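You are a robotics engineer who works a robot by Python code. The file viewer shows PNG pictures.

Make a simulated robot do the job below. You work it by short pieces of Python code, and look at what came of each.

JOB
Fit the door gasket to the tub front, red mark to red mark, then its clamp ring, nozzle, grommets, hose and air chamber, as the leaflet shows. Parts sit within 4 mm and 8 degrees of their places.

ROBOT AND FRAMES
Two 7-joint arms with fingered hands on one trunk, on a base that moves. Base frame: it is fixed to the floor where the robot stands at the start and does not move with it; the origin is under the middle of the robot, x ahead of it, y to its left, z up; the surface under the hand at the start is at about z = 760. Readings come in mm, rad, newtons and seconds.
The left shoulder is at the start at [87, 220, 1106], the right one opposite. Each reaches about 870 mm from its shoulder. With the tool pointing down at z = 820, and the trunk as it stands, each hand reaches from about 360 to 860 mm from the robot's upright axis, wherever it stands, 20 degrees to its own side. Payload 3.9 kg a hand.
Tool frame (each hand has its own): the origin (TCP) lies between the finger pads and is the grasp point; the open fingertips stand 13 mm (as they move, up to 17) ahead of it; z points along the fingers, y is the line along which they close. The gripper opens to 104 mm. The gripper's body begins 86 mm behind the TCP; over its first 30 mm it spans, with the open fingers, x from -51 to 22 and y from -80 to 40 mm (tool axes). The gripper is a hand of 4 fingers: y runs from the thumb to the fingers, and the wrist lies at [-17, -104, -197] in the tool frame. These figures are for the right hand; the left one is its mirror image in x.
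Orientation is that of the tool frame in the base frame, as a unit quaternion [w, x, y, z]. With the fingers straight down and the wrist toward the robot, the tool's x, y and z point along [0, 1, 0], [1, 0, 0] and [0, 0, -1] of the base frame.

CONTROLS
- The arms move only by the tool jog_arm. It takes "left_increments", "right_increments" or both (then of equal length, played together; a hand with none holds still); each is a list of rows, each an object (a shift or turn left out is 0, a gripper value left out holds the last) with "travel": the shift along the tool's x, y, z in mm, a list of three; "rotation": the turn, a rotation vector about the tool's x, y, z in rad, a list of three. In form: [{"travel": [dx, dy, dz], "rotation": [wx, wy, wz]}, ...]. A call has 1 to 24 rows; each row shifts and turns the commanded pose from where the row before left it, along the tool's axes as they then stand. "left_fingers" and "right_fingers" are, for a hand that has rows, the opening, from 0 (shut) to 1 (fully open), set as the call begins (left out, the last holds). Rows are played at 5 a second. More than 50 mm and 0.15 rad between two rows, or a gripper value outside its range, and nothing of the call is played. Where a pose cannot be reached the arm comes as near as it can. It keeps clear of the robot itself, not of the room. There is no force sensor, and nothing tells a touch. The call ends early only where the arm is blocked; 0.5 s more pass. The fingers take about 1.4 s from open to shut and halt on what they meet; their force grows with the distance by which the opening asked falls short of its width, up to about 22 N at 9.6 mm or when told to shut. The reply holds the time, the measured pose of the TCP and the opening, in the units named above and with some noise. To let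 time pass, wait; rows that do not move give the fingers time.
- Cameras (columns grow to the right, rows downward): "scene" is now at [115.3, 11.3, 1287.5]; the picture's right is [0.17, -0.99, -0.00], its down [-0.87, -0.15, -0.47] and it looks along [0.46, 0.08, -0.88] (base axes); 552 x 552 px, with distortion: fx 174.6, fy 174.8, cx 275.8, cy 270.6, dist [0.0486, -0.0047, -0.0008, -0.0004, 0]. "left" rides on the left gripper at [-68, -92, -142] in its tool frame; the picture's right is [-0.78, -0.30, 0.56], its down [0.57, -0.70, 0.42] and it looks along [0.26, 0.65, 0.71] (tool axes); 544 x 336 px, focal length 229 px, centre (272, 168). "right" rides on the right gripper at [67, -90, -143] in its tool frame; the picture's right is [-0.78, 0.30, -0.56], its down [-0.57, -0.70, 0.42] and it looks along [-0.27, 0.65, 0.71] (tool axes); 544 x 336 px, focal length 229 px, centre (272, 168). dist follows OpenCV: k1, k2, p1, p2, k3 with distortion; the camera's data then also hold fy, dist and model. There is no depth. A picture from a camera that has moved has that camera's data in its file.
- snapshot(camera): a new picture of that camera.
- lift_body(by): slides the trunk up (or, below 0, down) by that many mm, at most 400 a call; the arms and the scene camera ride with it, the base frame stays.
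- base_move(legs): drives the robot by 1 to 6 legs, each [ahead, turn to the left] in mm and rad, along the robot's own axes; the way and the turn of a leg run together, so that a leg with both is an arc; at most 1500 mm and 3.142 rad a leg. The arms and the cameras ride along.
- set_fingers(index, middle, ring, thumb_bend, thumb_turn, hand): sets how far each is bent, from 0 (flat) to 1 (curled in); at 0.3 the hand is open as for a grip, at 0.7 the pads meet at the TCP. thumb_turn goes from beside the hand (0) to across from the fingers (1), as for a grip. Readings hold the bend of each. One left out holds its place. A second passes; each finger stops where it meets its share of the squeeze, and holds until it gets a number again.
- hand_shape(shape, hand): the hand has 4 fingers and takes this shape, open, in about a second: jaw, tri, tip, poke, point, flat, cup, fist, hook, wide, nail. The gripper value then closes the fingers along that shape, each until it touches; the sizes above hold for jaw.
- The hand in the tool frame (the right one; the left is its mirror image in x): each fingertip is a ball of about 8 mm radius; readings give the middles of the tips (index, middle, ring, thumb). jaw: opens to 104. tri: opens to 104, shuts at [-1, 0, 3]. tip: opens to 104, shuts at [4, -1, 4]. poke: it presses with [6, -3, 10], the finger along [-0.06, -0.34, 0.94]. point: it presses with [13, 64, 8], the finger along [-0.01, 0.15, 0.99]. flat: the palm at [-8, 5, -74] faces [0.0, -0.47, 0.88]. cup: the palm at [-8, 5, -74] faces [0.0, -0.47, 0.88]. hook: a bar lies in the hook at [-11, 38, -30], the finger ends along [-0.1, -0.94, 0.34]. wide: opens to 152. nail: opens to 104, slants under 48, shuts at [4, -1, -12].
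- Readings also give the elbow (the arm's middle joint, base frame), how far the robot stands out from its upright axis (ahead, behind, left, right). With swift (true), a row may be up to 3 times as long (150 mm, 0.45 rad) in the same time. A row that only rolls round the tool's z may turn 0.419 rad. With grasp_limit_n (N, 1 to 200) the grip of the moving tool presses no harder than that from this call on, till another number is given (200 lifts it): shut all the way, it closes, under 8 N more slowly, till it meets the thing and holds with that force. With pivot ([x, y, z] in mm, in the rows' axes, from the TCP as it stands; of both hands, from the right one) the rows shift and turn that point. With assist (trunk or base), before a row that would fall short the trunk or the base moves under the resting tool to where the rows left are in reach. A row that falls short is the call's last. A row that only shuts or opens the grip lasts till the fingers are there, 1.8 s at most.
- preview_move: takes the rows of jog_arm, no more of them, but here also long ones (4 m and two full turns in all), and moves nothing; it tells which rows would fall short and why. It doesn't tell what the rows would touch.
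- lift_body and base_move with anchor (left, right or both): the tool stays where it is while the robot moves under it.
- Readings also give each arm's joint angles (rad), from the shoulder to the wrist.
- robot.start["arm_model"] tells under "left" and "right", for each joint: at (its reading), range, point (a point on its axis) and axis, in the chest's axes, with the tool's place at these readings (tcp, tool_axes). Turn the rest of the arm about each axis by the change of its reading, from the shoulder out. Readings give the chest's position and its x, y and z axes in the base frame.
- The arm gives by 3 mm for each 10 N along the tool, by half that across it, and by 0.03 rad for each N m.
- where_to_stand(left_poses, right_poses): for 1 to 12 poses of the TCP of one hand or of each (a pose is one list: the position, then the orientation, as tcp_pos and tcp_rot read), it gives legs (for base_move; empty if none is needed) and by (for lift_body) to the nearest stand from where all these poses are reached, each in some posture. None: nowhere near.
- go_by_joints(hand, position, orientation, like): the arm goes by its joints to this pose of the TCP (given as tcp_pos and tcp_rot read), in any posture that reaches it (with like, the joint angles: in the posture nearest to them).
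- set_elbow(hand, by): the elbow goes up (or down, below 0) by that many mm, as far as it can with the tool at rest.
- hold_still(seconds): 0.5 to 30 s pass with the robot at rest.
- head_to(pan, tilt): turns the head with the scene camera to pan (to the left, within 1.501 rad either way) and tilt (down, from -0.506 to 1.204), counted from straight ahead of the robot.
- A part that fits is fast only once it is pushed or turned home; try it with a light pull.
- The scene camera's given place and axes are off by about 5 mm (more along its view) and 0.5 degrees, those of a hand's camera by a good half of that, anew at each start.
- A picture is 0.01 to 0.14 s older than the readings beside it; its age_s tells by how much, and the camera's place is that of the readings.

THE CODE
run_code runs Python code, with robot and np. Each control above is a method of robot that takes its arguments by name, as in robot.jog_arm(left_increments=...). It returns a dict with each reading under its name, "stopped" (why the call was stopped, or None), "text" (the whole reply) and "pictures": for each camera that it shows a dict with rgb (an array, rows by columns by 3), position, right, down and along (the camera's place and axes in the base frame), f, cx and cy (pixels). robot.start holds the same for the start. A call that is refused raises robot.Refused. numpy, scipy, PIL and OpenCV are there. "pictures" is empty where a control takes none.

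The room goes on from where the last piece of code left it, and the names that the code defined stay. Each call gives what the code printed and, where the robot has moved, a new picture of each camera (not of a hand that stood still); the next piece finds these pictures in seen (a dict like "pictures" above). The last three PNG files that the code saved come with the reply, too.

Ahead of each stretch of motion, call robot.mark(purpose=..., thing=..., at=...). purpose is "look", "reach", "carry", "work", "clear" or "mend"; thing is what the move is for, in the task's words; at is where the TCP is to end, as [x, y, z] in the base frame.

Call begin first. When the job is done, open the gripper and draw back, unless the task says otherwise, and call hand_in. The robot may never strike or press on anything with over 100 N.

Request:
begin()

```text
The code runs in /workdir/runs/start0.
time: 0.0
left_tcp_pos: [572.4, 148.0, 1057.8]
left_tcp_rot: [0.0, 0.707, 0.707, 0.0]
left_gripper_width: 103.7
left_shape: jaw
left_bend: [0.3, 0.3, 0.3, 0.3, 0.98]
left_fingertips: [[-11.4, 58.8, 2.8], [11.8, 60.0, 4.1], [34.9, 58.9, 0.6], [0.6, -60.3, 1.4]]
left_joint angles: [0.981, 0.857, -0.459, 2.087, 0.902, -1.869, 0.972]
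left_elbow: [315.4, 391.9, 1035.2]
right_tcp_pos: [554.2, -248.1, 1158.7]
right_tcp_rot: [0.0, 0.707, 0.707, 0.0]
right_gripper_width: 103.8
right_shape: jaw
right_bend: [0.3, 0.3, 0.3, 0.3, 0.98]
right_fingertips: [[11.9, 59.2, 3.3], [-11.1, 59.6, 4.0], [-35.7, 59.2, 0.5], [-0.4, -59.6, 1.4]]
right_joint angles: [1.091, 1.18, -0.302, 2.002, 1.262, -1.855, 0.829]
right_elbow: [272.0, -446.8, 1111.2]
trunk travel left (down, up): [-550.0, 390.0]
robot x, y, heading: [-5.1, -0.4, -0.004]
stands out: [649.0, 235.0, 468.0, 525.0]
chest position: [0.2, -0.1, 1096.7]
chest axes: [[1.0, 0.0, -0.0002], [0.0, 1.0, 0.0], [0.0002, 0.0, 1.0]]
head pan, tilt: [0.173, 1.082]
at 0 s; pictures: scene, right, left
```

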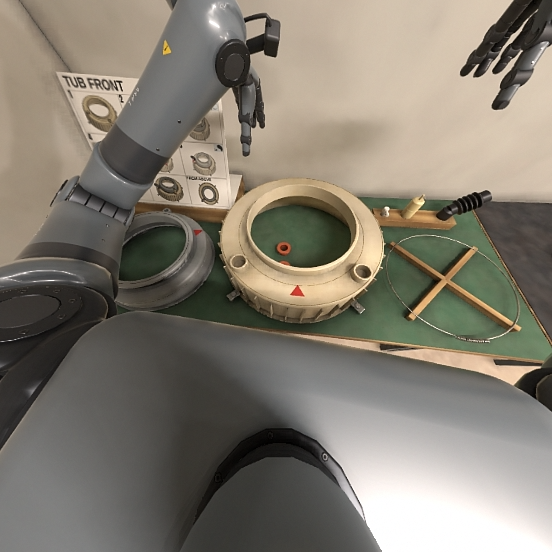

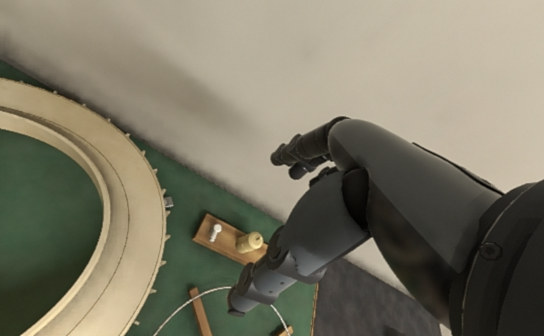

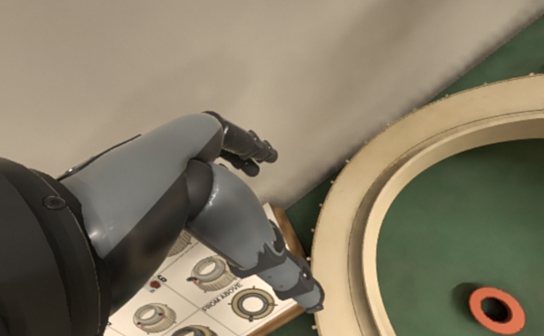

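```python
import cv2, numpy as np
from PIL import Image
print(robot.start.keys())
for k,p in robot.start['pictures'].items():
    print(k,{a:(b if a!='rgb' else b.shape) for a,b in p.items()})
print(robot.start['arm_model'])
def crop(p,x0,y0,x1,y1,s,name):
    im=p['rgb'][y0:y1,x0:x1]
    im=cv2.resize(np.ascontiguousarray(im),None,fx=s,fy=s,interpolation=cv2.INTER_CUBIC)
    Image.fromarray(im).save(name)
P=robot.start['pictures']
crop(P['scene'],40,50,280,250,5,'a.png')
crop(P['scene'],200,150,540,370,4,'b.png')
crop(P['left'],80,180,340,336,4,'c.png')
```

```text
dict_keys(['stopped', 'text', 'time', 'left_tcp_pos', 'left_tcp_rot', 'left_gripper_width', 'left_shape', 'left_bend', 'left_fingertips', 'left_joint angles', 'left_elbow', 'right_tcp_pos', 'right_tcp_rot', 'right_gripper_width', 'right_shape', 'right_bend', 'right_fingertips', 'right_joint angles', 'right_elbow', 'trunk travel left (down, up)', 'robot x, y, heading', 'stands out', 'chest position', 'chest axes', 'head pan, tilt', 'pictures', 'arm_model'])
scene {'position': array([ 115.3,   11.3, 1287.5]), 'right': array([ 1.717e-01, -9.851e-01, -1.000e-04]), 'down': array([-0.87  , -0.1516, -0.4691]), 'along': array([ 0.4621,  0.0806, -0.8832]), 'f': 174.6, 'cx': 275.8, 'cy': 270.6, 'fy': 174.8, 'dist': array([ 0.0486, -0.0047, -0.0008, -0.0004,  0.    ]), 'model': 'radial', 'age_s': 0.106, 'rgb': (552, 552, 3)}
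right {'position': array([ 463.6, -180.3, 1301.8]), 'right': array([ 0.2959, -0.7757,  0.5574]), 'down': array([-0.7014, -0.5726, -0.4245]), 'along': array([ 0.6484, -0.2653, -0.7135]), 'f': 229.4, 'cx': 272.0, 'cy': 168.0, 'age_s': 0.094, 'rgb': (336, 544, 3)}
left {'position': array([ 479.5,   79.7, 1199.9]), 'right': array([-0.2958, -0.7757, -0.5576]), 'down': array([-0.7013,  0.5726, -0.4246]), 'along': array([ 0.6486,  0.2654, -0.7133]), 'f': 229.4, 'cx': 272.0, 'cy': 168.0, 'age_s': 0.106, 'rgb': (336, 544, 3)}
{'left': {'at': [0.98053, 0.85626, -0.45989, 2.08811, 0.90181, -1.8689, 0.97128], 'range': [[-1.15192, 2.96706], [-0.40143, 2.56563], [-2.56563, 2.56563], [0.03491, 2.51327], [-2.86234, 2.86234], [-2.00713, 2.00713], [-3.00197, 3.00197]], 'point': [[69.8, 153.6, 0.1], [86.9, 220.4, 8.8], [148.1, 276.3, -16.8], [311.5, 390.5, -62.5], [367.7, 313.2, -2.1], [467.1, 165.0, 158.1], [500.2, 165.0, 114.1]], 'axis': [[0.0001, -0.9553, -0.2955], [0.5565, -0.2455, 0.7938], [-0.7055, -0.6442, 0.2954], [0.1462, -0.5402, -0.8287], [-0.2538, 0.7892, -0.5592], [-0.6593, -0.5642, -0.497], [-0.602, 0.0001, 0.7985]], 'slides': [False, False, False, False, False, False, False], 'tcp': [571.6, 148.2, -38.5], 'tool_axes': [[0.0001, 1.0, 0.0], [1.0, -0.0001, 0.0002], [0.0002, 0.0, -1.0]]}, 'right': {'at': [1.09101, 1.17932, -0.30212, 2.00224, 1.261, -1.85598, 0.82938], 'range': [[-1.15192, 2.96706], [-0.40143, 2.56563], [-2.56563, 2.56563], [0.03491, 2.51327], [-2.86234, 2.86234], [-2.00713, 2.00713], [-3.00197, 3.00197]], 'point': [[69.8, -153.5, 0.1], [88.0, -219.7, 10.7], [137.1, -291.1, 6.0], [270.8, -445.8, 14.6], [332.1, -385.9, 88.3], [449.1, -263.5, 258.1], [482.2, -263.5, 214.2]], 'axis': [[-0.0001, -0.9553, 0.2955], [-0.4615, -0.2622, -0.8475], [0.5657, -0.8229, -0.0535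], [-0.5152, -0.4033, 0.7563], [0.3484, 0.7077, 0.6147], [0.5888, -0.6755, 0.4439], [0.6019, -0.0002, -0.7986]], 'slides': [False, False, False, False, False, False, False], 'tcp': [553.6, -246.7, 61.6], 'tool_axes': [[0.0003, 1.0, 0.0], [1.0, -0.0003, 0.0001], [0.0001, 0.0, -1.0]]}}
at 0 s; pictures: a.png, b.png, c.png
```

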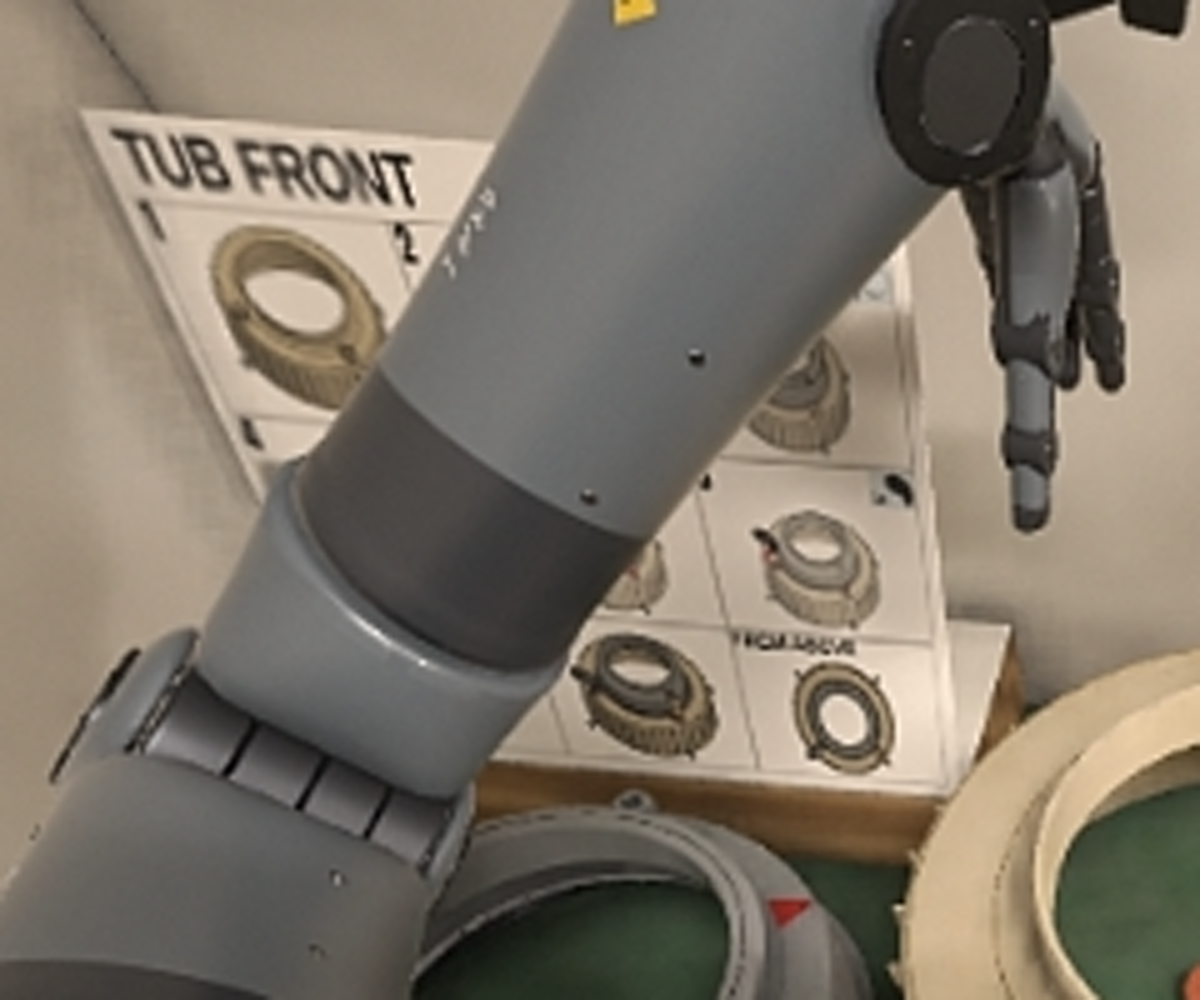

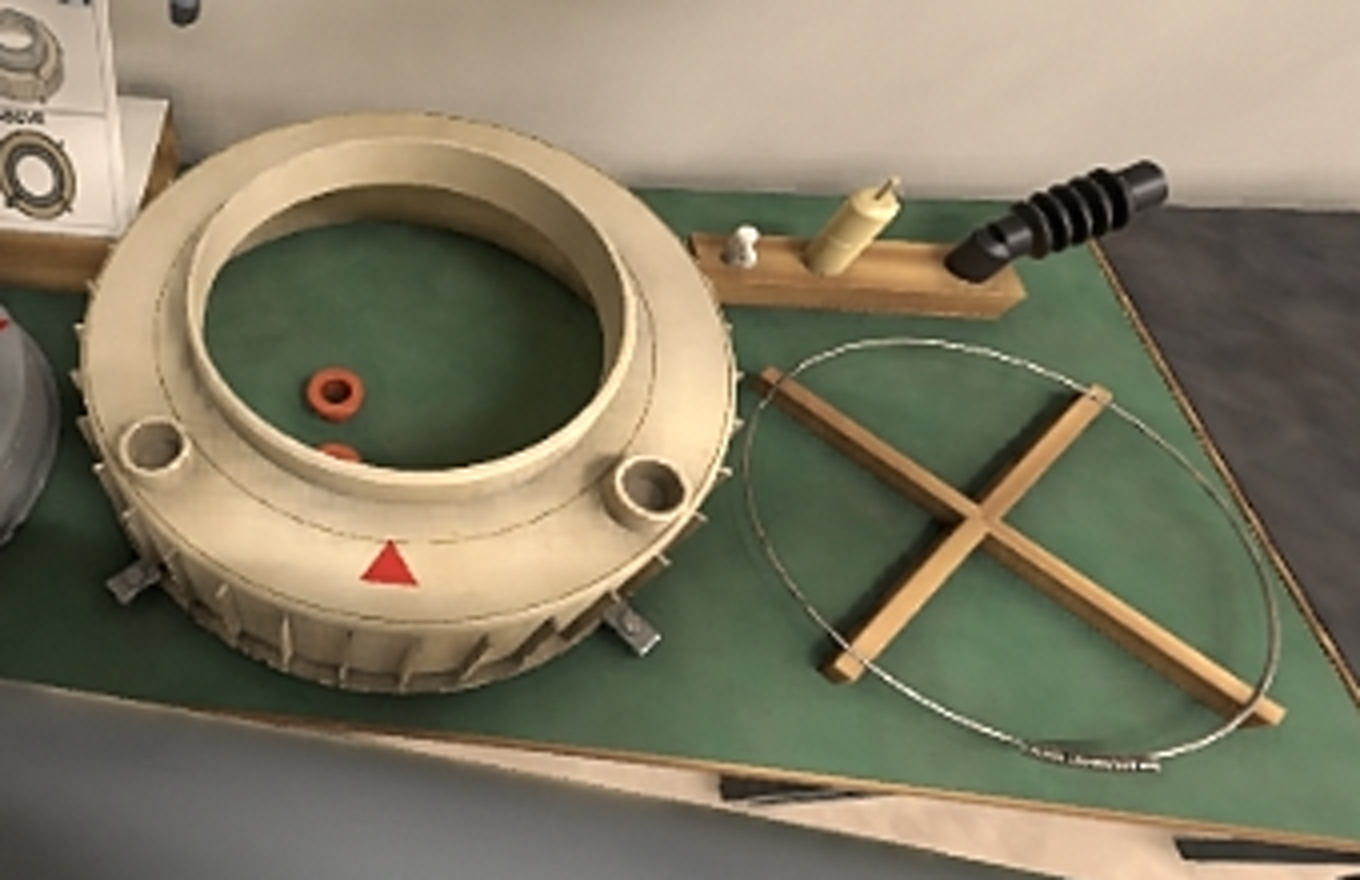

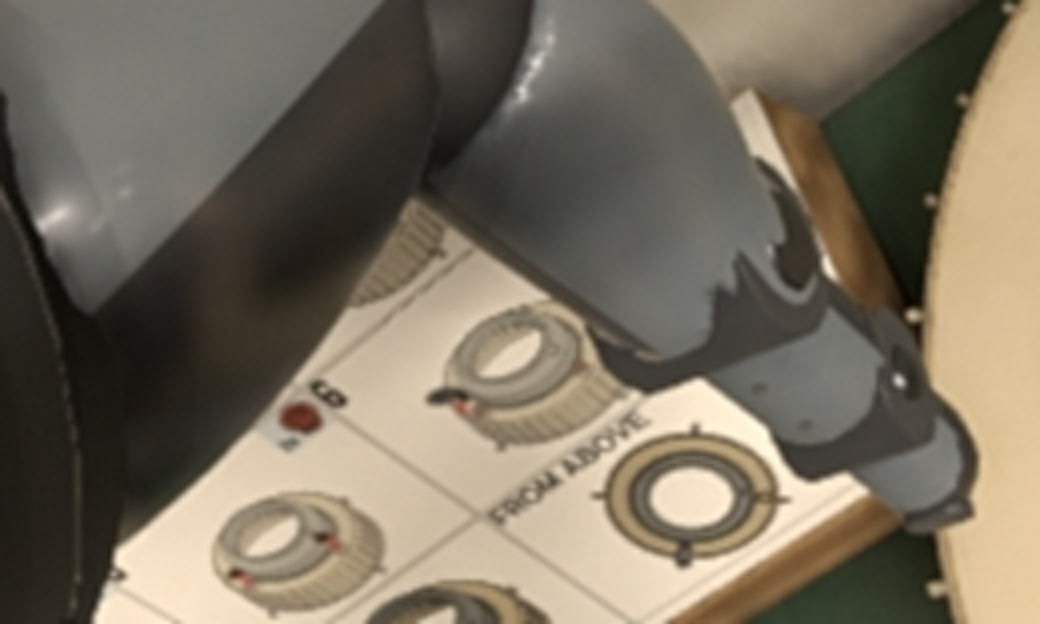

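```python
from scipy.spatial.transform import Rotation as Rot
np.set_printoptions(precision=1,suppress=True,linewidth=160)
def camR(p):
    M=np.array([p['right'],p['down'],p['along']],float).T
    U,S,Vt=np.linalg.svd(M); return U@Vt
def KD(p):
    K=np.array([[p['f'],0,p['cx']],[0,p.get('fy',p['f']),p['cy']],[0,0,1.]])
    return K,np.array(p.get('dist',np.zeros(5)),float)
def ray(p,u,v):
    K,D=KD(p)
    x=cv2.undistortPointsIter(np.array([[[u,v]]],float),K,D,None,None,(cv2.TERM_CRITERIA_COUNT|cv2.TERM_CRITERIA_EPS,100,1e-9))[0,0]
    d=camR(p)@np.array([x[0],x[1],1]); return d/np.linalg.norm(d)
def hit(p,u,v,z):
    d=ray(p,u,v); o=np.array(p['position'],float); return o+d*(z-o[2])/d[2]
def proj(p,X):
    X=np.atleast_2d(np.array(X,float)); K,D=KD(p)
    Xc=(X-np.array(p['position']))@camR(p)
    uv,_=cv2.projectPoints(Xc,np.zeros(3),np.zeros(3),K,D)
    return uv[:,0,:]
def tri(obs):
    A=np.zeros((3,3));b=np.zeros(3)
    for p,u,v in obs:
        d=ray(p,u,v);M=np.eye(3)-np.outer(d,d);A+=M;b+=M@np.array(p['position'])
    X=np.linalg.solve(A,b)
    return X,[np.round(proj(p,X)[0]-(u,v),1) for p,u,v in obs]
S=P['scene']
def cb(x,y): return (200+x/4-0.375,150+y/4-0.375)
for n,(x,y) in dict(grom=(335,393),mark=(390,565),sockL=(155,445),sockR=(650,487),cross=(985,520),noz=(742,255),ch=(828,260),hose=(970,265),tabL=(130,585),tabR=(635,625)).items():
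    print(n,hit(S,*cb(x,y),760),hit(S,*cb(x,y),800),hit(S,*cb(x,y),850),hit(S,*cb(x,y),900))
print(tri([(S,*cb(335,393)),(P['left'],496,309)]))
print(tri([(S,*cb(745,235)),(P['right'],217,229)]))
print(tri([(S,*cb(893,183)),(P['right'],259,241)]))
for u,v in [(56,72),(219,98),(229,207),(130,200),(165,215),(198,232),(160,290),(165,212)]:
    print(u,v,hit(S,u,v,760),hit(S,u,v,850))
```

```text
grom [489.   48.3 760. ] [460.7  45.5 800. ] [425.3  41.9 850. ] [389.8  38.4 900. ]
mark [330.4 -20.9 760. ] [314.1 -18.4 800. ] [293.7 -15.4 850. ] [273.3 -12.3 900. ]
sockL [406.8 195.7 760. ] [384.7 181.7 800. ] [357.1 164.2 850. ] [329.4 146.8 900. ]
sockR [ 438.3 -228.2  760. ] [ 413.8 -210.   800. ] [ 383.2 -187.3  850. ] [ 352.6 -164.6  900. ]
cross [ 452.3 -484.   760. ] [ 426.8 -446.4  800. ] [ 394.8 -399.5  850. ] [ 362.9 -352.5  900. ]
noz [ 723.7 -330.1  760. ] [ 677.6 -304.2  800. ] [ 619.9 -271.9  850. ] [ 562.3 -239.5  900. ]
ch [ 728.8 -410.9  760. ] [ 682.3 -378.9  800. ] [ 624.2 -338.8  850. ] [ 566.  -298.8  900. ]
hose [ 740.8 -540.   760. ] [ 693.4 -498.2  800. ] [ 634.1 -445.9  850. ] [ 574.8 -393.6  900. ]
tabL [278.4 180.1 760. ] [266.  167.3 800. ] [250.6 151.3 850. ] [235.1 135.3 900. ]
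tabR [ 314.4 -210.3  760. ] [ 299.3 -193.5  800. ] [ 280.4 -172.5  850. ] [ 261.5 -151.5  900. ]
(array([460.5,  44.2, 800.7]), [array([ 0.4, -0. ]), array([-0.9,  0.7])])
(array([ 653.8, -287.4,  840.2]), [array([1.4, 0.6]), array([-1.3, -1.9])])
(array([ 649.7, -358.6,  904.2]), [array([1.6, 0.3]), array([-1.3, -1.7])])
56 72 [1671.1 1839.9  760. ] [1405.7 1527.9  850. ]
219 98 [1588.9  646.2  760. ] [1337.5  537.9  850. ]
229 207 [654.2 304.1 760. ] [562.3 254.1 850. ]
130 200 [613.8 713.3 760. ] [528.8 593.5 850. ]
165 215 [562.9 539.5 760. ] [486.5 449.4 850. ]
198 232 [504.5 381.  760. ] [438.1 317.9 850. ]
160 290 [259.6 408.9 760. ] [235. 341. 850.]
165 212 [578.2 546.8 760. ] [499.2 455.4 850. ]
at 0 s; pictures: none, as the robot has not moved
```

```python
L=P['left']
def ca(x,y): return (40+x/5-0.4,50+y/5-0.4)
def cc(x,y): return (80+x/4-0.375,180+y/4-0.375)
for a,c in [((843,716),(690,497)),((815,548),(510,357)),((732,632),(478,513)),((697,462),(305,385)),((945,790),(900,505)),((1008,625),(752,92))]:
    print(tri([(S,*ca(*a)),(L,*cc(*c))]))
```

```text
(array([567.3, 311.3, 891. ]), [array([1.3, 0.8]), array([-2.7,  1.1])])
(array([614.3, 317. , 967.1]), [array([1.4, 1.3]), array([-3.4,  0.8])])
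(array([589.4, 381.4, 924.6]), [array([0.7, 0.6]), array([-1.7,  0.4])])
(array([633.1, 384.7, 996.1]), [array([0.9, 1.1]), array([-2.3,  0.2])])
(array([537.7, 240. , 870.3]), [array([0.9, 0.4]), array([-1.9,  1. ])])
(array([723.1, 246.9, 860.2]), [array([1.1, 0.4]), array([-2.,  1.])])
at 0 s; pictures: none, as the robot has not moved
```

```python
def hitplane(p,u,v,X0,n):
    d=ray(p,u,v);o=np.array(p['position'],float);return o+d*((np.array(X0)-o)@n)/(d@n)
n=np.array([-0.847,0,0.532]);X0=[590,380,926]
for uv in [(56,72),(219,98),(229,207),(135,199),(68,90),(222,112)]:
    print(uv,hitplane(S,*uv,X0,n))
def qR(q): return Rot.from_quat([q[1],q[2],q[3],q[0]]).as_matrix()
def Rq(R):
    q=Rot.from_matrix(R).as_quat(); return [float(q[3]),float(q[0]),float(q[1]),float(q[2])]
st=robot.start
CAM={}
for h in ['left','right']:
    R=qR(st[h+'_tcp_rot']);p=P[h]
    CAM[h]=(R.T@(p['position']-np.array(st[h+'_tcp_pos'])),R.T@camR(p))
    print(CAM[h][0],np.round(CAM[h][1],3).tolist())
r=robot.preview_move(left_increments=[{'travel':[100,-100,0]}])
print(r)
```

```text
(56, 72) [ 693.9  691.3 1091.3]
(219, 98) [ 688.2  258.2 1082.4]
(229, 207) [549.9 247.4 862.1]
(135, 199) [540.1 584.8 846.5]
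(68, 90) [ 677.2  677.3 1064.8]
(222, 112) [ 674.7  252.5 1060.9]
[ -68.3  -92.9 -142.1] [[-0.776, 0.573, 0.265], [-0.296, -0.701, 0.649], [0.558, 0.425, 0.713]]
[  67.8  -90.6 -143.1] [[-0.776, -0.573, -0.265], [0.296, -0.701, 0.648], [-0.557, 0.424, 0.714]]
{'stopped': None, 'text': 'every row is in reach\nleft fingertips at the last pose, as now bent (base frame): [[531.0, 236.0, 1056.0], [532.0, 259.0, 1055.0], [532.0, 283.0, 1059.0], [412.0, 248.0, 1058.0]]', 'every row is in reach': '', 'left fingertips at the last pose, as now bent (base frame)': [[531.0, 236.0, 1056.0], [532.0, 259.0, 1055.0], [532.0, 283.0, 1059.0], [412.0, 248.0, 1058.0]], 'pictures': {}}
at 0 s; pictures: scene
```

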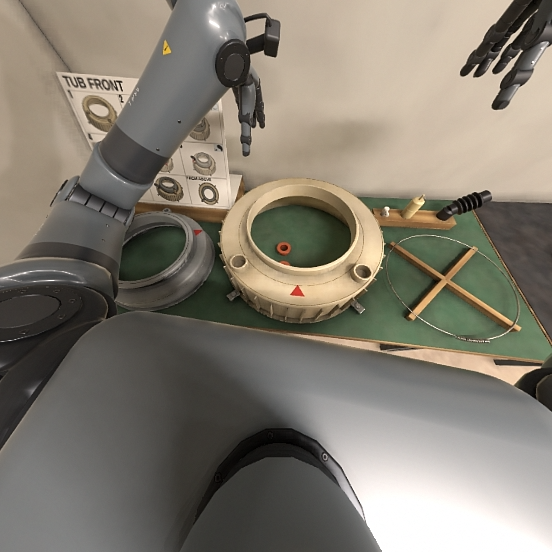

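```python
from scipy.optimize import minimize
from scipy.spatial.transform import Slerp
R0=np.array([[0,1,0],[1,0,0],[0,0,-1.]])
def Rz(a): return Rot.from_euler('z',a,degrees=True).as_matrix()
def Ry(a): return Rot.from_euler('y',a,degrees=True).as_matrix()
def Rx(a): return Rot.from_euler('x',a,degrees=True).as_matrix()
last=dict(robot.start)
CMD={h:(np.array(last[h+'_tcp_pos'],float),R0.copy()) for h in ['left','right']}
def meas(h): return np.array(last[h+'_tcp_pos'],float),qR(last[h+'_tcp_rot'])
def resync(h): CMD[h]=meas(h)
def path(start,wps,step=35,rstep=0.12,n=None,smooth=True):
    # poses along waypoints; corners rounded
    Ps=np.array([start[0]]+[np.array(w[0],float) for w in wps]);Rs=Rot.from_matrix([start[1]]+[w[1] for w in wps])
    d=[max(np.linalg.norm(Ps[i+1]-Ps[i])/step,(Rs[i].inv()*Rs[i+1]).magnitude()/rstep,1e-3) for i in range(len(wps))]
    t=np.r_[0,np.cumsum(d)]
    if n is None: n=max(1,int(np.ceil(t[-1]*(1.15 if smooth and t[-1]>3 else 1))))
    s=np.arange(1,n+1)/n
    if smooth and t[-1]>3: s=0.7*s+0.3*(s*s*(3-2*s))
    s=np.clip(s*t[-1],0,t[-1]); sl=Slerp(t,Rs)
    return [(np.array([np.interp(x,t,Ps[:,k]) for k in range(3)]),sl(x).as_matrix()) for x in s]
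def rows(start,poses):
    out=[];p,R=start
    for q,Q in poses:
        out.append({'travel':[float(a) for a in R.T@(q-p)],'rotation':[float(a) for a in Rot.from_matrix(R.T@Q).as_rotvec()]}); p,R=q,Q
    return out
PICS=[]
def upd(r,quiet=False):
    global last
    last={**last,**r}
    if r.get('stopped'): print('STOPPED',r['stopped'])
    for k,p in r.get('pictures',{}).items(): PICS.append((k,p))
    return r
def show(hs=('left','right')):
    for h in hs:
        p,R=meas(h); c=CMD[h]
        print(h,p,'err',p-c[0],'rot err deg',np.degrees(Rot.from_matrix(R@c[1].T).as_rotvec()),'w',last[h+'_gripper_width'],'q',np.round(last[h+'_joint angles'],2).tolist(),'elb',last[h+'_elbow'])
def play(left=None,right=None,lf=None,rf=None,**kw):
    # left/right: lists of poses of equal length
    N=len(left or right); i=0
    while i<N:
        a={}
        m=N-i if N-i<=24 else int(np.ceil((N-i)/np.ceil((N-i)/24)))
        for h,ps,f in (('left',left,lf),('right',right,rf)):
            if ps:
                a[h+'_increments']=rows(CMD[h],ps[i:i+m])
                if f is not None and i==0: a[h+'_fingers']=f
        r=upd(robot.jog_arm(**a,**kw))
        for h,ps in (('left',left),('right',right)):
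            if ps: CMD[h]=ps[i+m-1]
        if r.get('stopped'):
            print(r['text']); 
            for h,ps in (('left',left),('right',right)):
                if ps: resync(h)
            break
        i+=m
    show([h for h,ps in (('left',left),('right',right)) if ps])
    return r
def move(h,wps,f=None,step=35,rstep=0.12,n=None,smooth=True,**kw):
    ps=path(CMD[h],wps,step,rstep,n,smooth)
    return play(**{h:ps,h[0]+'f':f},**kw)
def prev(h,wps,start=None):
    ps=[(np.array(p,float),R) for p,R in wps]
    r=robot.preview_move(**{h+'_increments':rows(CMD[h],ps)}); print(r['text']); return r
def campic(h,p,R):
    c,M=CAM[h];W=R@M
    return dict(position=p+R@c,right=W[:,0],down=W[:,1],along=W[:,2],f=229.4,cx=272.,cy=168.)
corn=np.array([[680,685,1070],[680,255,1070],[550,250,862],[548,685,860]],float)
def cost(x):
    R=Rot.from_rotvec(x[3:]).as_matrix()@R0;p=x[:3]*100
    uv=proj(campic('left',p,R),corn)
    c=0
    for u,v in uv:
        c+=max(0,u-540)**2+max(0,4-v)**2+max(0,v-332)**2+max(0,(285+max(0,v-180)*0.3 if v>100 else 200)-u)**2
    ar=cv2.contourArea(uv.astype(np.float32))
    cl=(p-X0)@n
    return c/100-np.sqrt(ar)/5+8*np.sum(x[3:]**2)+max(0,100-cl)**2/20+max(0,1000-p[2])**2/20
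for x0 in ([5,5,11,0,0,0],[4.5,6,11,0,-.3,.3],[4.5,4,11,0,-.3,.6]):
    r=minimize(cost,x0,method='Nelder-Mead',options=dict(maxiter=8000,maxfev=8000))
    r=minimize(cost,r.x,method='Powell')
    R=Rot.from_rotvec(r.x[3:]).as_matrix()@R0;p=r.x[:3]*100
    print(r.fun,p,np.degrees(r.x[3:]),proj(campic('left',p,R),corn).tolist(),campic('left',p,R)['position'])
```

```text
-36.77921526533665 [ 600.5  731.4 1130.3] [-12.6 -10.6 -27.2] [[284.01021875109916, 183.15802002807297], [456.2515409842274, 2.5828129194298413], [544.8947187146275, 108.06083828262834], [412.1842164708858, 314.85304386273225]] [ 469.5  747.9 1257. ]
-42.60002871095715 [ 575.   621.2 1182.6] [ 20.7 -25.5 -43.4] [[309.9864428953267, 271.16494602008163], [360.2187437877262, 0.8450575094980479], [541.6042472349835, 0.7766734304247223], [540.7003588600453, 336.62259318424344]] [ 403.9  620.4 1247.7]
-36.61716453380109 [ 388.7  447.9 1152.4] [ 0.  -8.5 37.1] [[250.6590811245621, 99.99999996093136], [543.220622439117, 0.04566097879745712], [541.339168742714, 202.0819630812066], [283.05857482183194, 196.4338633972238]] [ 337.1  331.  1283.4]
at 0 s; pictures: none, as the robot has not moved
```

```python
sol=[]
for ya,yb in [(250,490),(450,690)]:
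    corn=np.array([[675,yb,1062],[675,ya,1062],[550,ya,862],[548,yb,860]],float)
    best=None
    for x0 in ([5,ya/100+1,11,0,0,0],[4.5,ya/100+2,11,0,-.5,.3],[4.5,ya/100+1,11,0.3,-.5,.6]):
        def c2(x): return cost(x)+10*np.sum(x[3:]**2)
        r=minimize(c2,x0,method='Nelder-Mead',options=dict(maxiter=8000,maxfev=8000))
        r=minimize(c2,r.x,method='Powell')
        R=Rot.from_rotvec(r.x[3:]).as_matrix()@R0;p=r.x[:3]*100
        print(round(r.fun,1),p,np.degrees(r.x[3:]),np.round(proj(campic('left',p,R),corn)).tolist(),campic('left',p,R)['position'],(p-X0)@n)
        if best is None or r.fun<best[0]: best=(r.fun,p,R)
    sol.append(best[1:])
prev('left',sol)
```

```text
-40.9 [ 553.   503.  1060.7] [-14.8  -5.8  14.5] [[278.0, 113.0], [542.0, 26.0], [544.0, 251.0], [331.0, 282.0]] [ 460.8  449.  1209.2] 102.97617968471033
-40.7 [ 534.3  412.9 1049.5] [-0.6 -8.7 36. ] [[251.0, 100.0], [543.0, -2.0], [535.0, 295.0], [302.0, 254.0]] [ 479.6  298.  1181. ] 112.86414563801515
-44.5 [ 543.2  468.5 1040.4] [-11.4  -7.9  20.4] [[255.0, 100.0], [540.0, 1.0], [543.0, 261.0], [310.0, 273.0]] [ 455.9  396.4 1184.1] 100.46877135874698
-43.6 [ 546.4  688.5 1042.3] [-13.4  -6.3  15.1] [[261.0, 100.0], [532.0, -0.0], [542.0, 242.0], [321.0, 274.0]] [ 454.4  629.6 1189.1] 98.80180438276277
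-44.5 [ 544.   669.7 1039.8] [-11.6  -7.9  20.1] [[255.0, 100.0], [541.0, 1.0], [544.0, 261.0], [310.0, 274.0]] [ 455.9  598.6 1183.5] 99.51792569986983
-39.0 [ 541.2  596.1 1047.2] [ 3.4 -8.9 41.5] [[249.0, 100.0], [544.0, -1.0], [532.0, 315.0], [301.0, 250.0]] [ 500.9  468.8 1172.3] 105.81997485993595
every row is in reach
left fingertips at the last pose, as now bent (base frame): [[603.0, 679.0, 1046.0], [596.0, 701.0, 1040.0], [588.0, 723.0, 1039.0], [488.0, 648.0, 1034.0]]
at 0 s; pictures: scene
```

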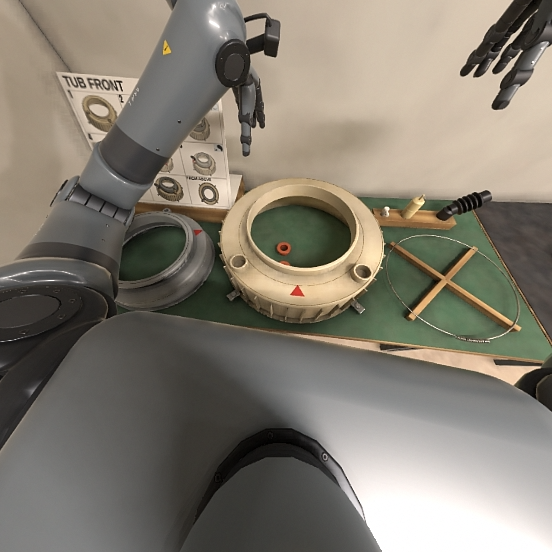

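```python
Rv=sol[0][1]
robot.mark(purpose='look',thing='leaflet',at=[525,468,1052])
Rm=Slerp([0,1],Rot.from_matrix([R0,Rv]))(0.3).as_matrix()
r=move('left',[([530,225,1062],Rm),([525,468,1052],Rv)])
def big(p,s=2.5,name='a.png'): crop(p,0,0,p['rgb'].shape[1],p['rgb'].shape[0],s,name)
L1=r['pictures']['left'];S1=r['pictures']['scene']
crop(L1,230,0,544,336,4,'a.png')
print(r['pictures'].keys())
```

```text
left [ 524.3  468.  1052.3] err [-0.7  0.   0.3] rot err deg [-0.2 -0.2  0.2] w 103.7 q [0.11, 1.19, 0.47, 2.04, 1.1, -1.53, 0.71] elb [116.8, 493.6, 1005.8]
Traceback (most recent call last):
  File "code7", line 7, in <module>
    L1=r['pictures']['left'];S1=r['pictures']['scene']
       ~~~~~~~~~~~~~^^^^^^^^
KeyError: 'left'
at 3 s; pictures: scene, left
```

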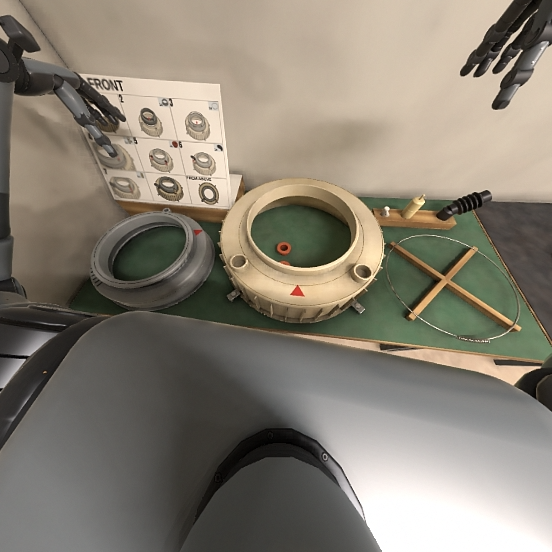

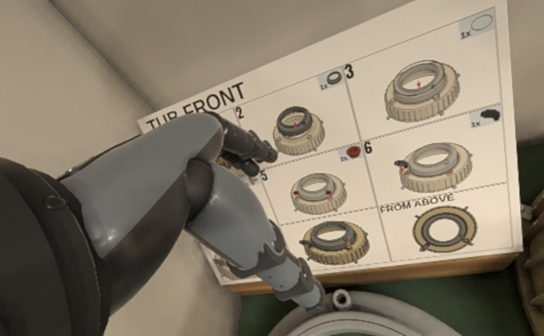

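```python
def snap(c,n=1):
    ps=[robot.snapshot(camera=c)['pictures'][c] for i in range(n)]
    p=dict(ps[-1])
    if n>1:
        p['rgb']=np.mean([q['rgb'].astype(float) for q in ps],0).round().astype(np.uint8)
        for k in ('position','right','down','along'): p[k]=np.mean([q[k] for q in ps],0)
    return p
L1=snap('left',4);S1=snap('scene',4)
def sharp(im,s=3,a=1.0):
    return cv2.addWeighted(im,1+a,cv2.GaussianBlur(im,(0,0),s),-a,0)
def crop(p,x0,y0,x1,y1,s,name,a=0.6):
    im=p['rgb'][y0:y1,x0:x1]
    im=cv2.resize(np.ascontiguousarray(im),None,fx=s,fy=s,interpolation=cv2.INTER_LANCZOS4)
    if a: im=sharp(im,s*0.9,a)
    Image.fromarray(im).save(name); return im
crop(L1,340,0,530,190,6,'a.png');crop(L1,250,130,530,290,5,'b.png');crop(S1,70,70,250,320,5,'c.png')
```

```text
at 3 s; pictures: a.png, b.png, c.png
```

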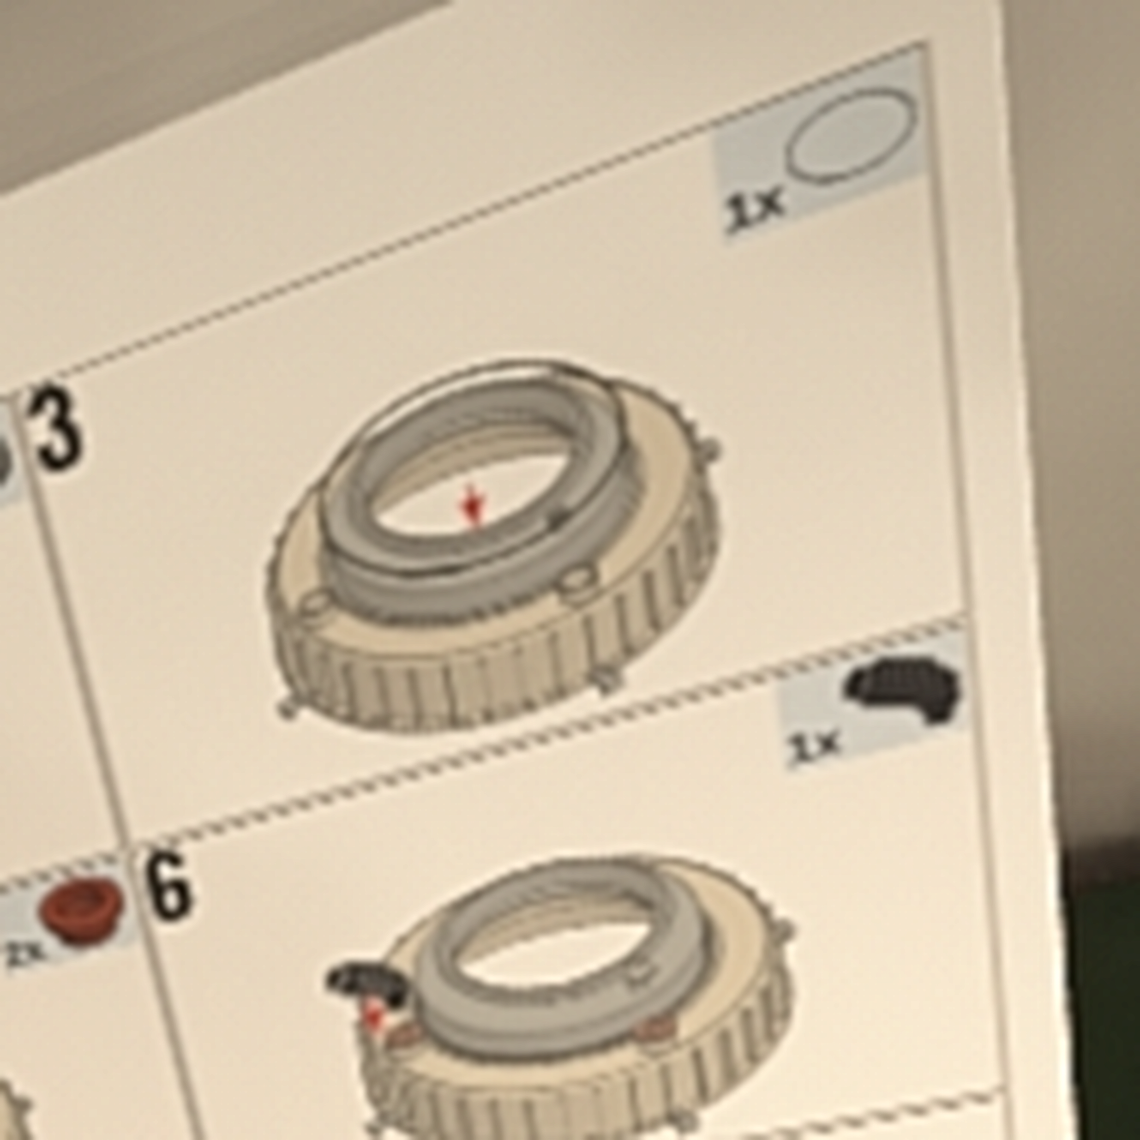

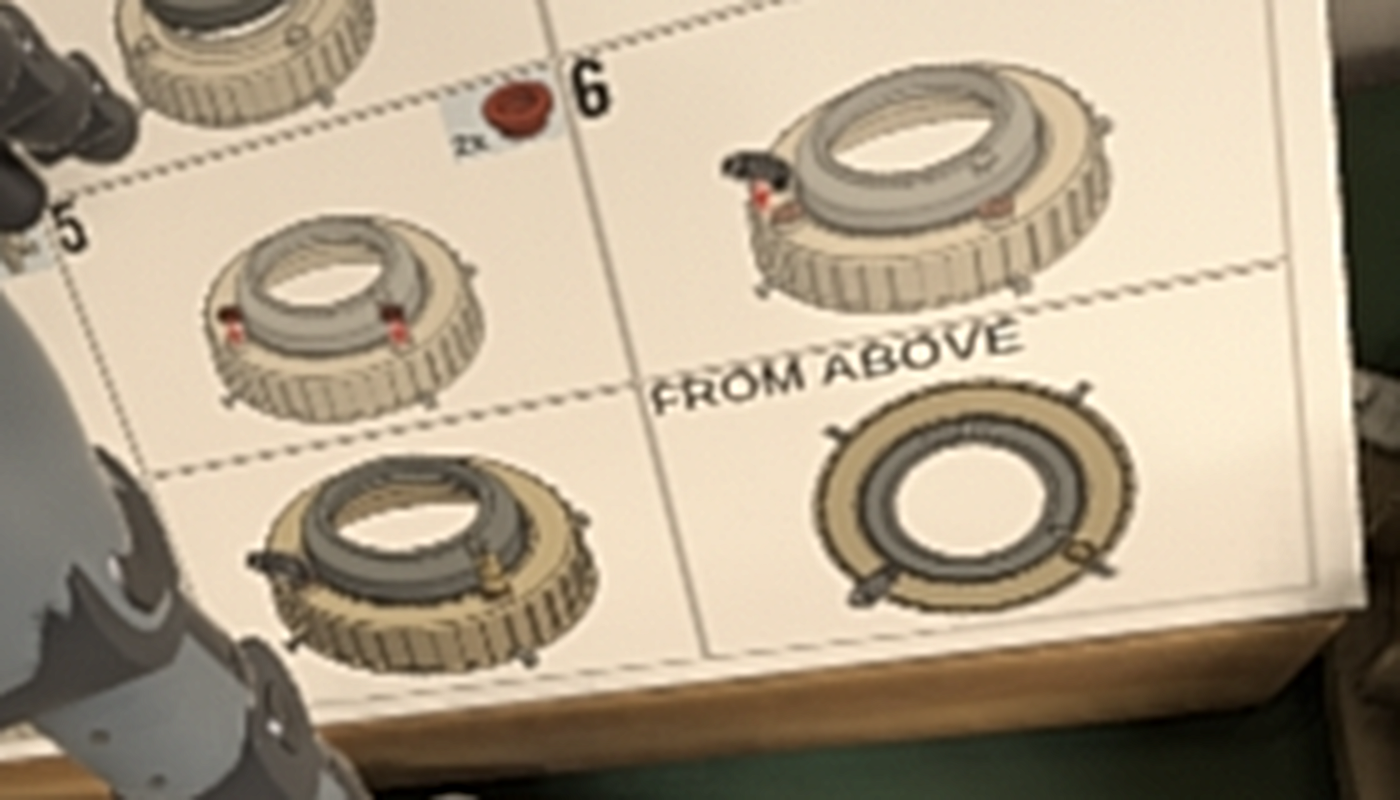

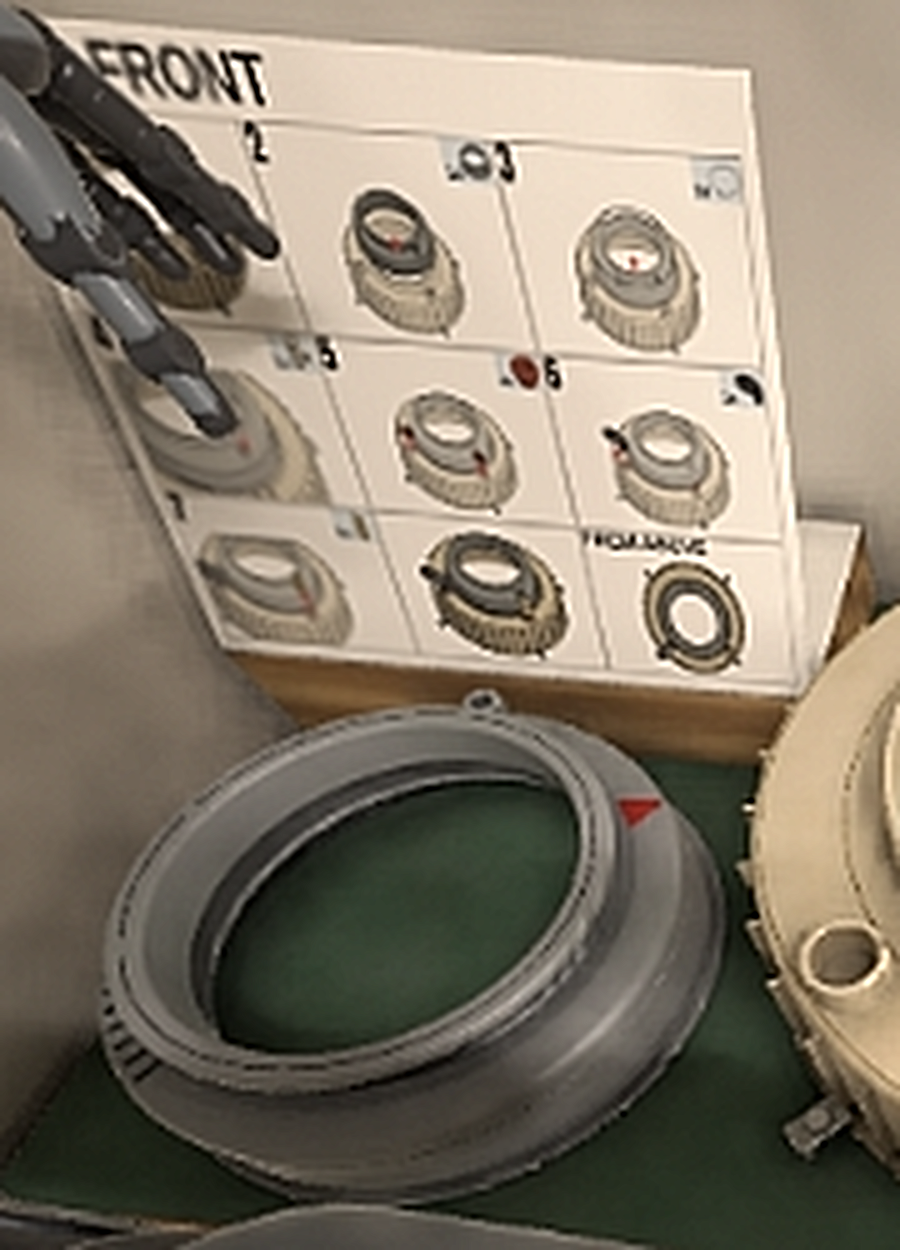

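```python
def cv_(x0,y0,s): return lambda x,y:(x0+(x+0.5)/s-0.5,y0+(y+0.5)/s-0.5)
A=cv_(340,0,6);B=cv_(250,130,5);C=cv_(70,70,5)
pairs=[('above',C(694,617),B(970,500)),('r',C(580,531),B(635,380)),('6',C(540,362),B(556,58)),('br',C(797,692),B(1363,603)),('tr',C(742,157),A(927,42)),('3',C(495,142),A(15,395)),('5/7',C(370,510),B(152,477)),('bot',C(610,668),B(708,655)),('port',C(482,702),(341,298.5)),('tl',(56,72),(138,121))]
XX=[]
for nme,a,b in pairs:
    X,e=tri([(S1,*a),(L1,*b)]);print(nme,X,e);XX.append(X)
Y=np.array(XX[:8]);X0=Y.mean(0);n=np.linalg.svd(Y-X0)[2][2];n*=np.sign(n[2]);print(X0,np.round(n,3).tolist())
for uv in [(56,72),(219,84),C(222,648)]: print(hitplane(S1,*uv,X0,n))
for z in (760,770,780):
  print([hit(S1,*uv,z) for uv in [C(5,1180),C(100,1040),C(295,725),(474,201),(545,363),(380,343)]])
crop(S1,0,0,276,340,3,'a.png');crop(L1,0,0,544,336,2.5,'b.png')
```

```text
above [571.5 320.3 885.2] [array([-0.6,  0.7]), array([ 1. , -2.4])]
r [591.8 387.7 923.1] [array([-0.3,  0.4]), array([ 0.5, -1.2])]
6 [632.4 390.8 997.4] [array([-0.1,  0.3]), array([ 0.1, -0.7])]
br [551.5 250.5 854.3] [array([-0.2,  0.3]), array([ 0.4, -0.9])]
tr [ 686.8  263.4 1072.1] [array([0. , 2.4]), array([ 1., -6.])]
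3 [ 676.7  393.  1071.5] [array([0.2, 1.9]), array([-0.1, -3.7])]
5/7 [576.3 512.9 930. ] [array([-0.1,  0.1]), array([ 0.1, -0.2])]
bot [548.6 383.4 853.8] [array([-0.5,  0.5]), array([ 0.8, -1.7])]
port [503.5 453.1 853.6] [array([-0.4,  0.2]), array([ 0.6, -1. ])]
tl [ 614.8  599.1 1117.6] [array([-0.1,  0.1]), array([ 0.2, -0.3])]
[604.4 362.7 948.4] [-0.853, -0.069, 0.517]
[ 671.1  664.8 1098.7]
[ 705.6  257.6 1101.3]
[521.6 646.2 849.4]
[array([172. , 633.9, 760. ]), array([263.2, 642. , 760. ]), array([537.2, 675. , 760. ]), array([ 842.1, -677.1,  760. ]), array([ 248.2, -649.8,  760. ]), array([ 218.1, -261.9,  760. ])]
[array([170.9, 622. , 770. ]), array([260.4, 630. , 770. ]), array([529.2, 662.4, 770. ]), array([ 828.3, -664. ,  770. ]), array([ 245.7, -637.2,  770. ]), array([ 216.1, -256.7,  770. ])]
[array([169.8, 610.2, 780. ]), array([257.5, 618. , 780. ]), array([521.2, 649.8, 780. ]), array([ 814.5, -651. ,  780. ]), array([ 243.1, -624.7,  780. ]), array([ 214.2, -251.5,  780. ])]
at 3 s; pictures: a.png, b.png
```

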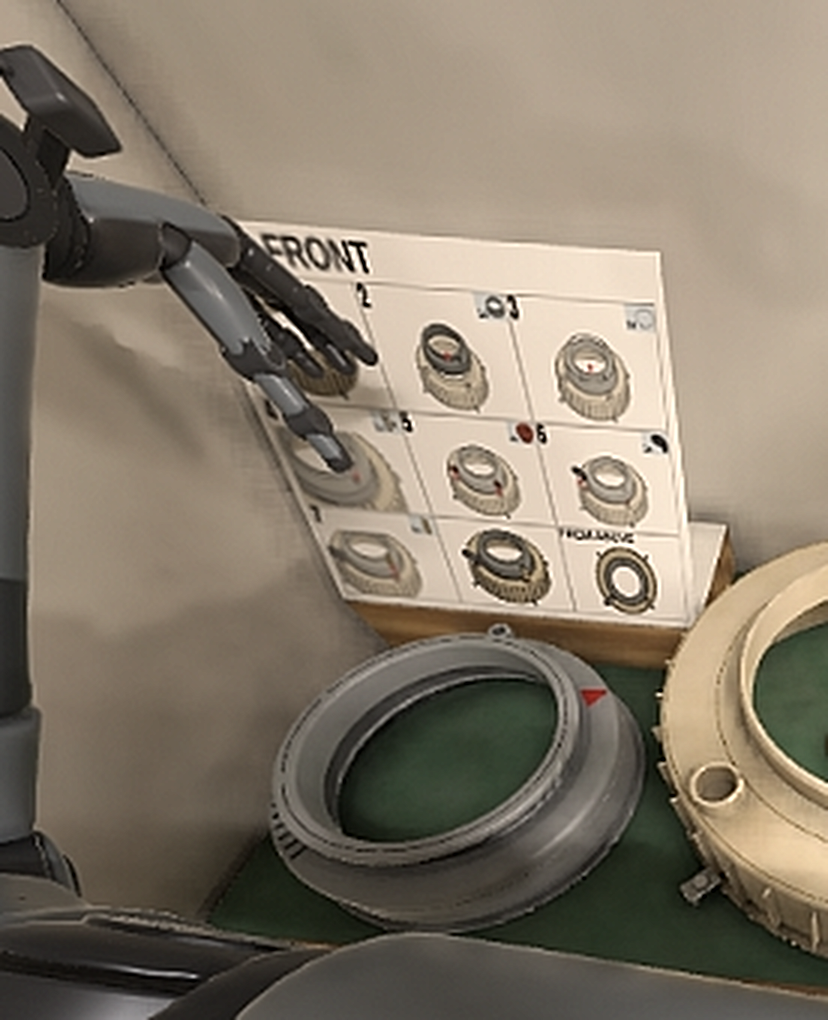

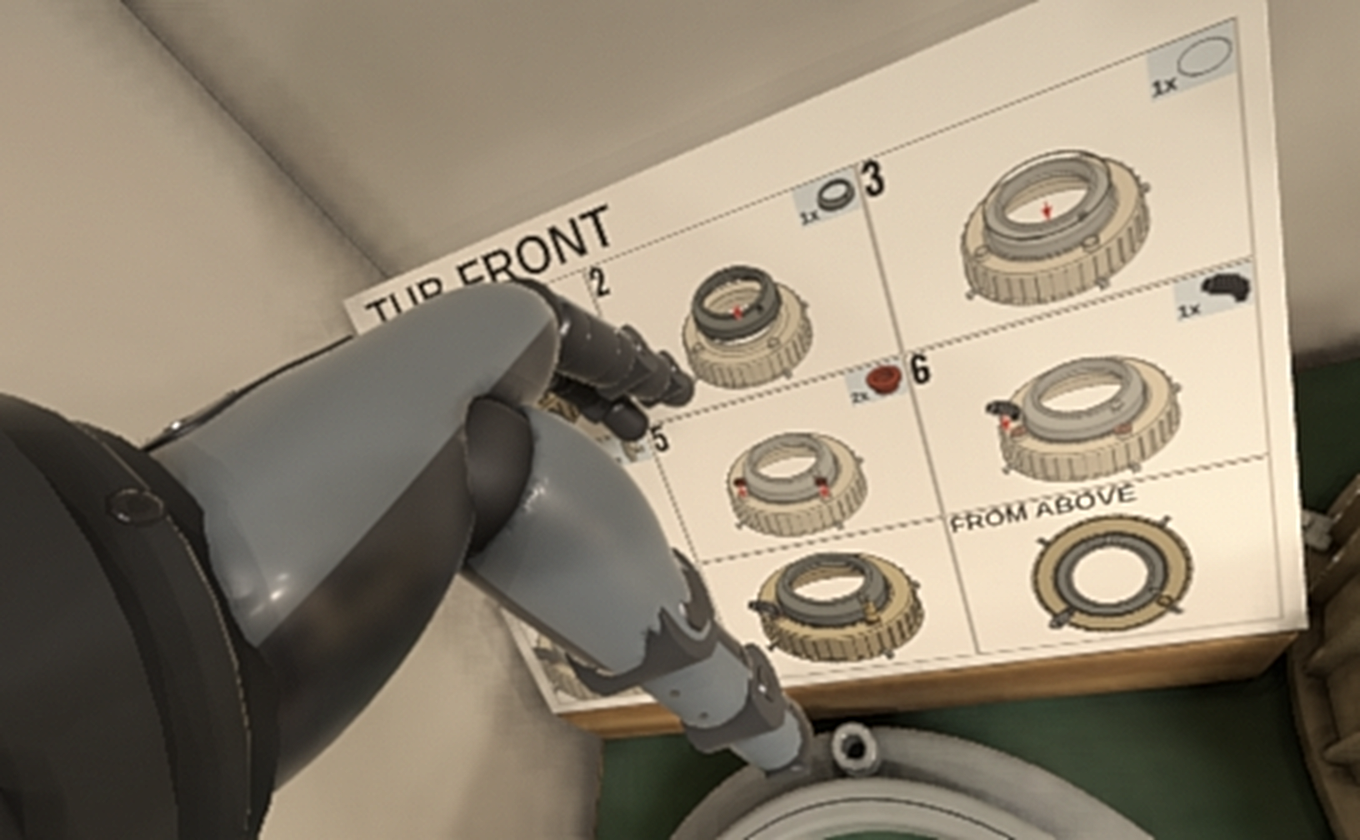

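```python
L1=snap('left',12)
# leaflet grid homography: columns 130 wide, rows 87 high
W,H=130,87
src=np.array([B(635,380),B(556,58),A(927,42),A(15,395),B(152,477),B(708,655),B(1313,583),B(1288,260)],np.float32)
dst=np.array([(2*W,2*H),(2*W,H),(3*W,0),(2*W,0),(W,2*H),(2*W,3*H),(3*W,3*H),(3*W,2*H)],np.float32)
Hm,_=cv2.findHomography(dst,src)
print(cv2.perspectiveTransform(dst[None],Hm)[0]-src)
def panel(p,Hm,x0,y0,x1,y1,s,name,a=1.0):
    T=np.array([[1/s,0,x0],[0,1/s,y0],[0,0,1]])
    im=cv2.warpPerspective(p['rgb'],Hm@T,(int((x1-x0)*s),int((y1-y0)*s)),flags=cv2.INTER_LANCZOS4|cv2.WARP_INVERSE_MAP)
    im=sharp(im,s*0.8,a);Image.fromarray(im).save(name);return im
panel(L1,Hm,2*W,0,3*W,H,11,'a.png');panel(L1,Hm,2*W,2*H,3*W,3*H,11,'b.png');panel(L1,Hm,W,2*H,2*W,3*H,11,'c.png')
for uv in [(242,296),(239,335)]: print(hit(L1,*uv,770))
```

```text
[[ 0.6  0.3]
 [ 0.3  0.5]
 [-0.1 -0.1]
 [-0.2  0. ]
 [-0.3 -0.5]
 [-0.2  0.1]
 [-0.1  0.2]
 [-0.  -0.5]]
[522.  652.9 770. ]
[461.8 647.5 770. ]
at 3 s; pictures: a.png, b.png, c.png
```

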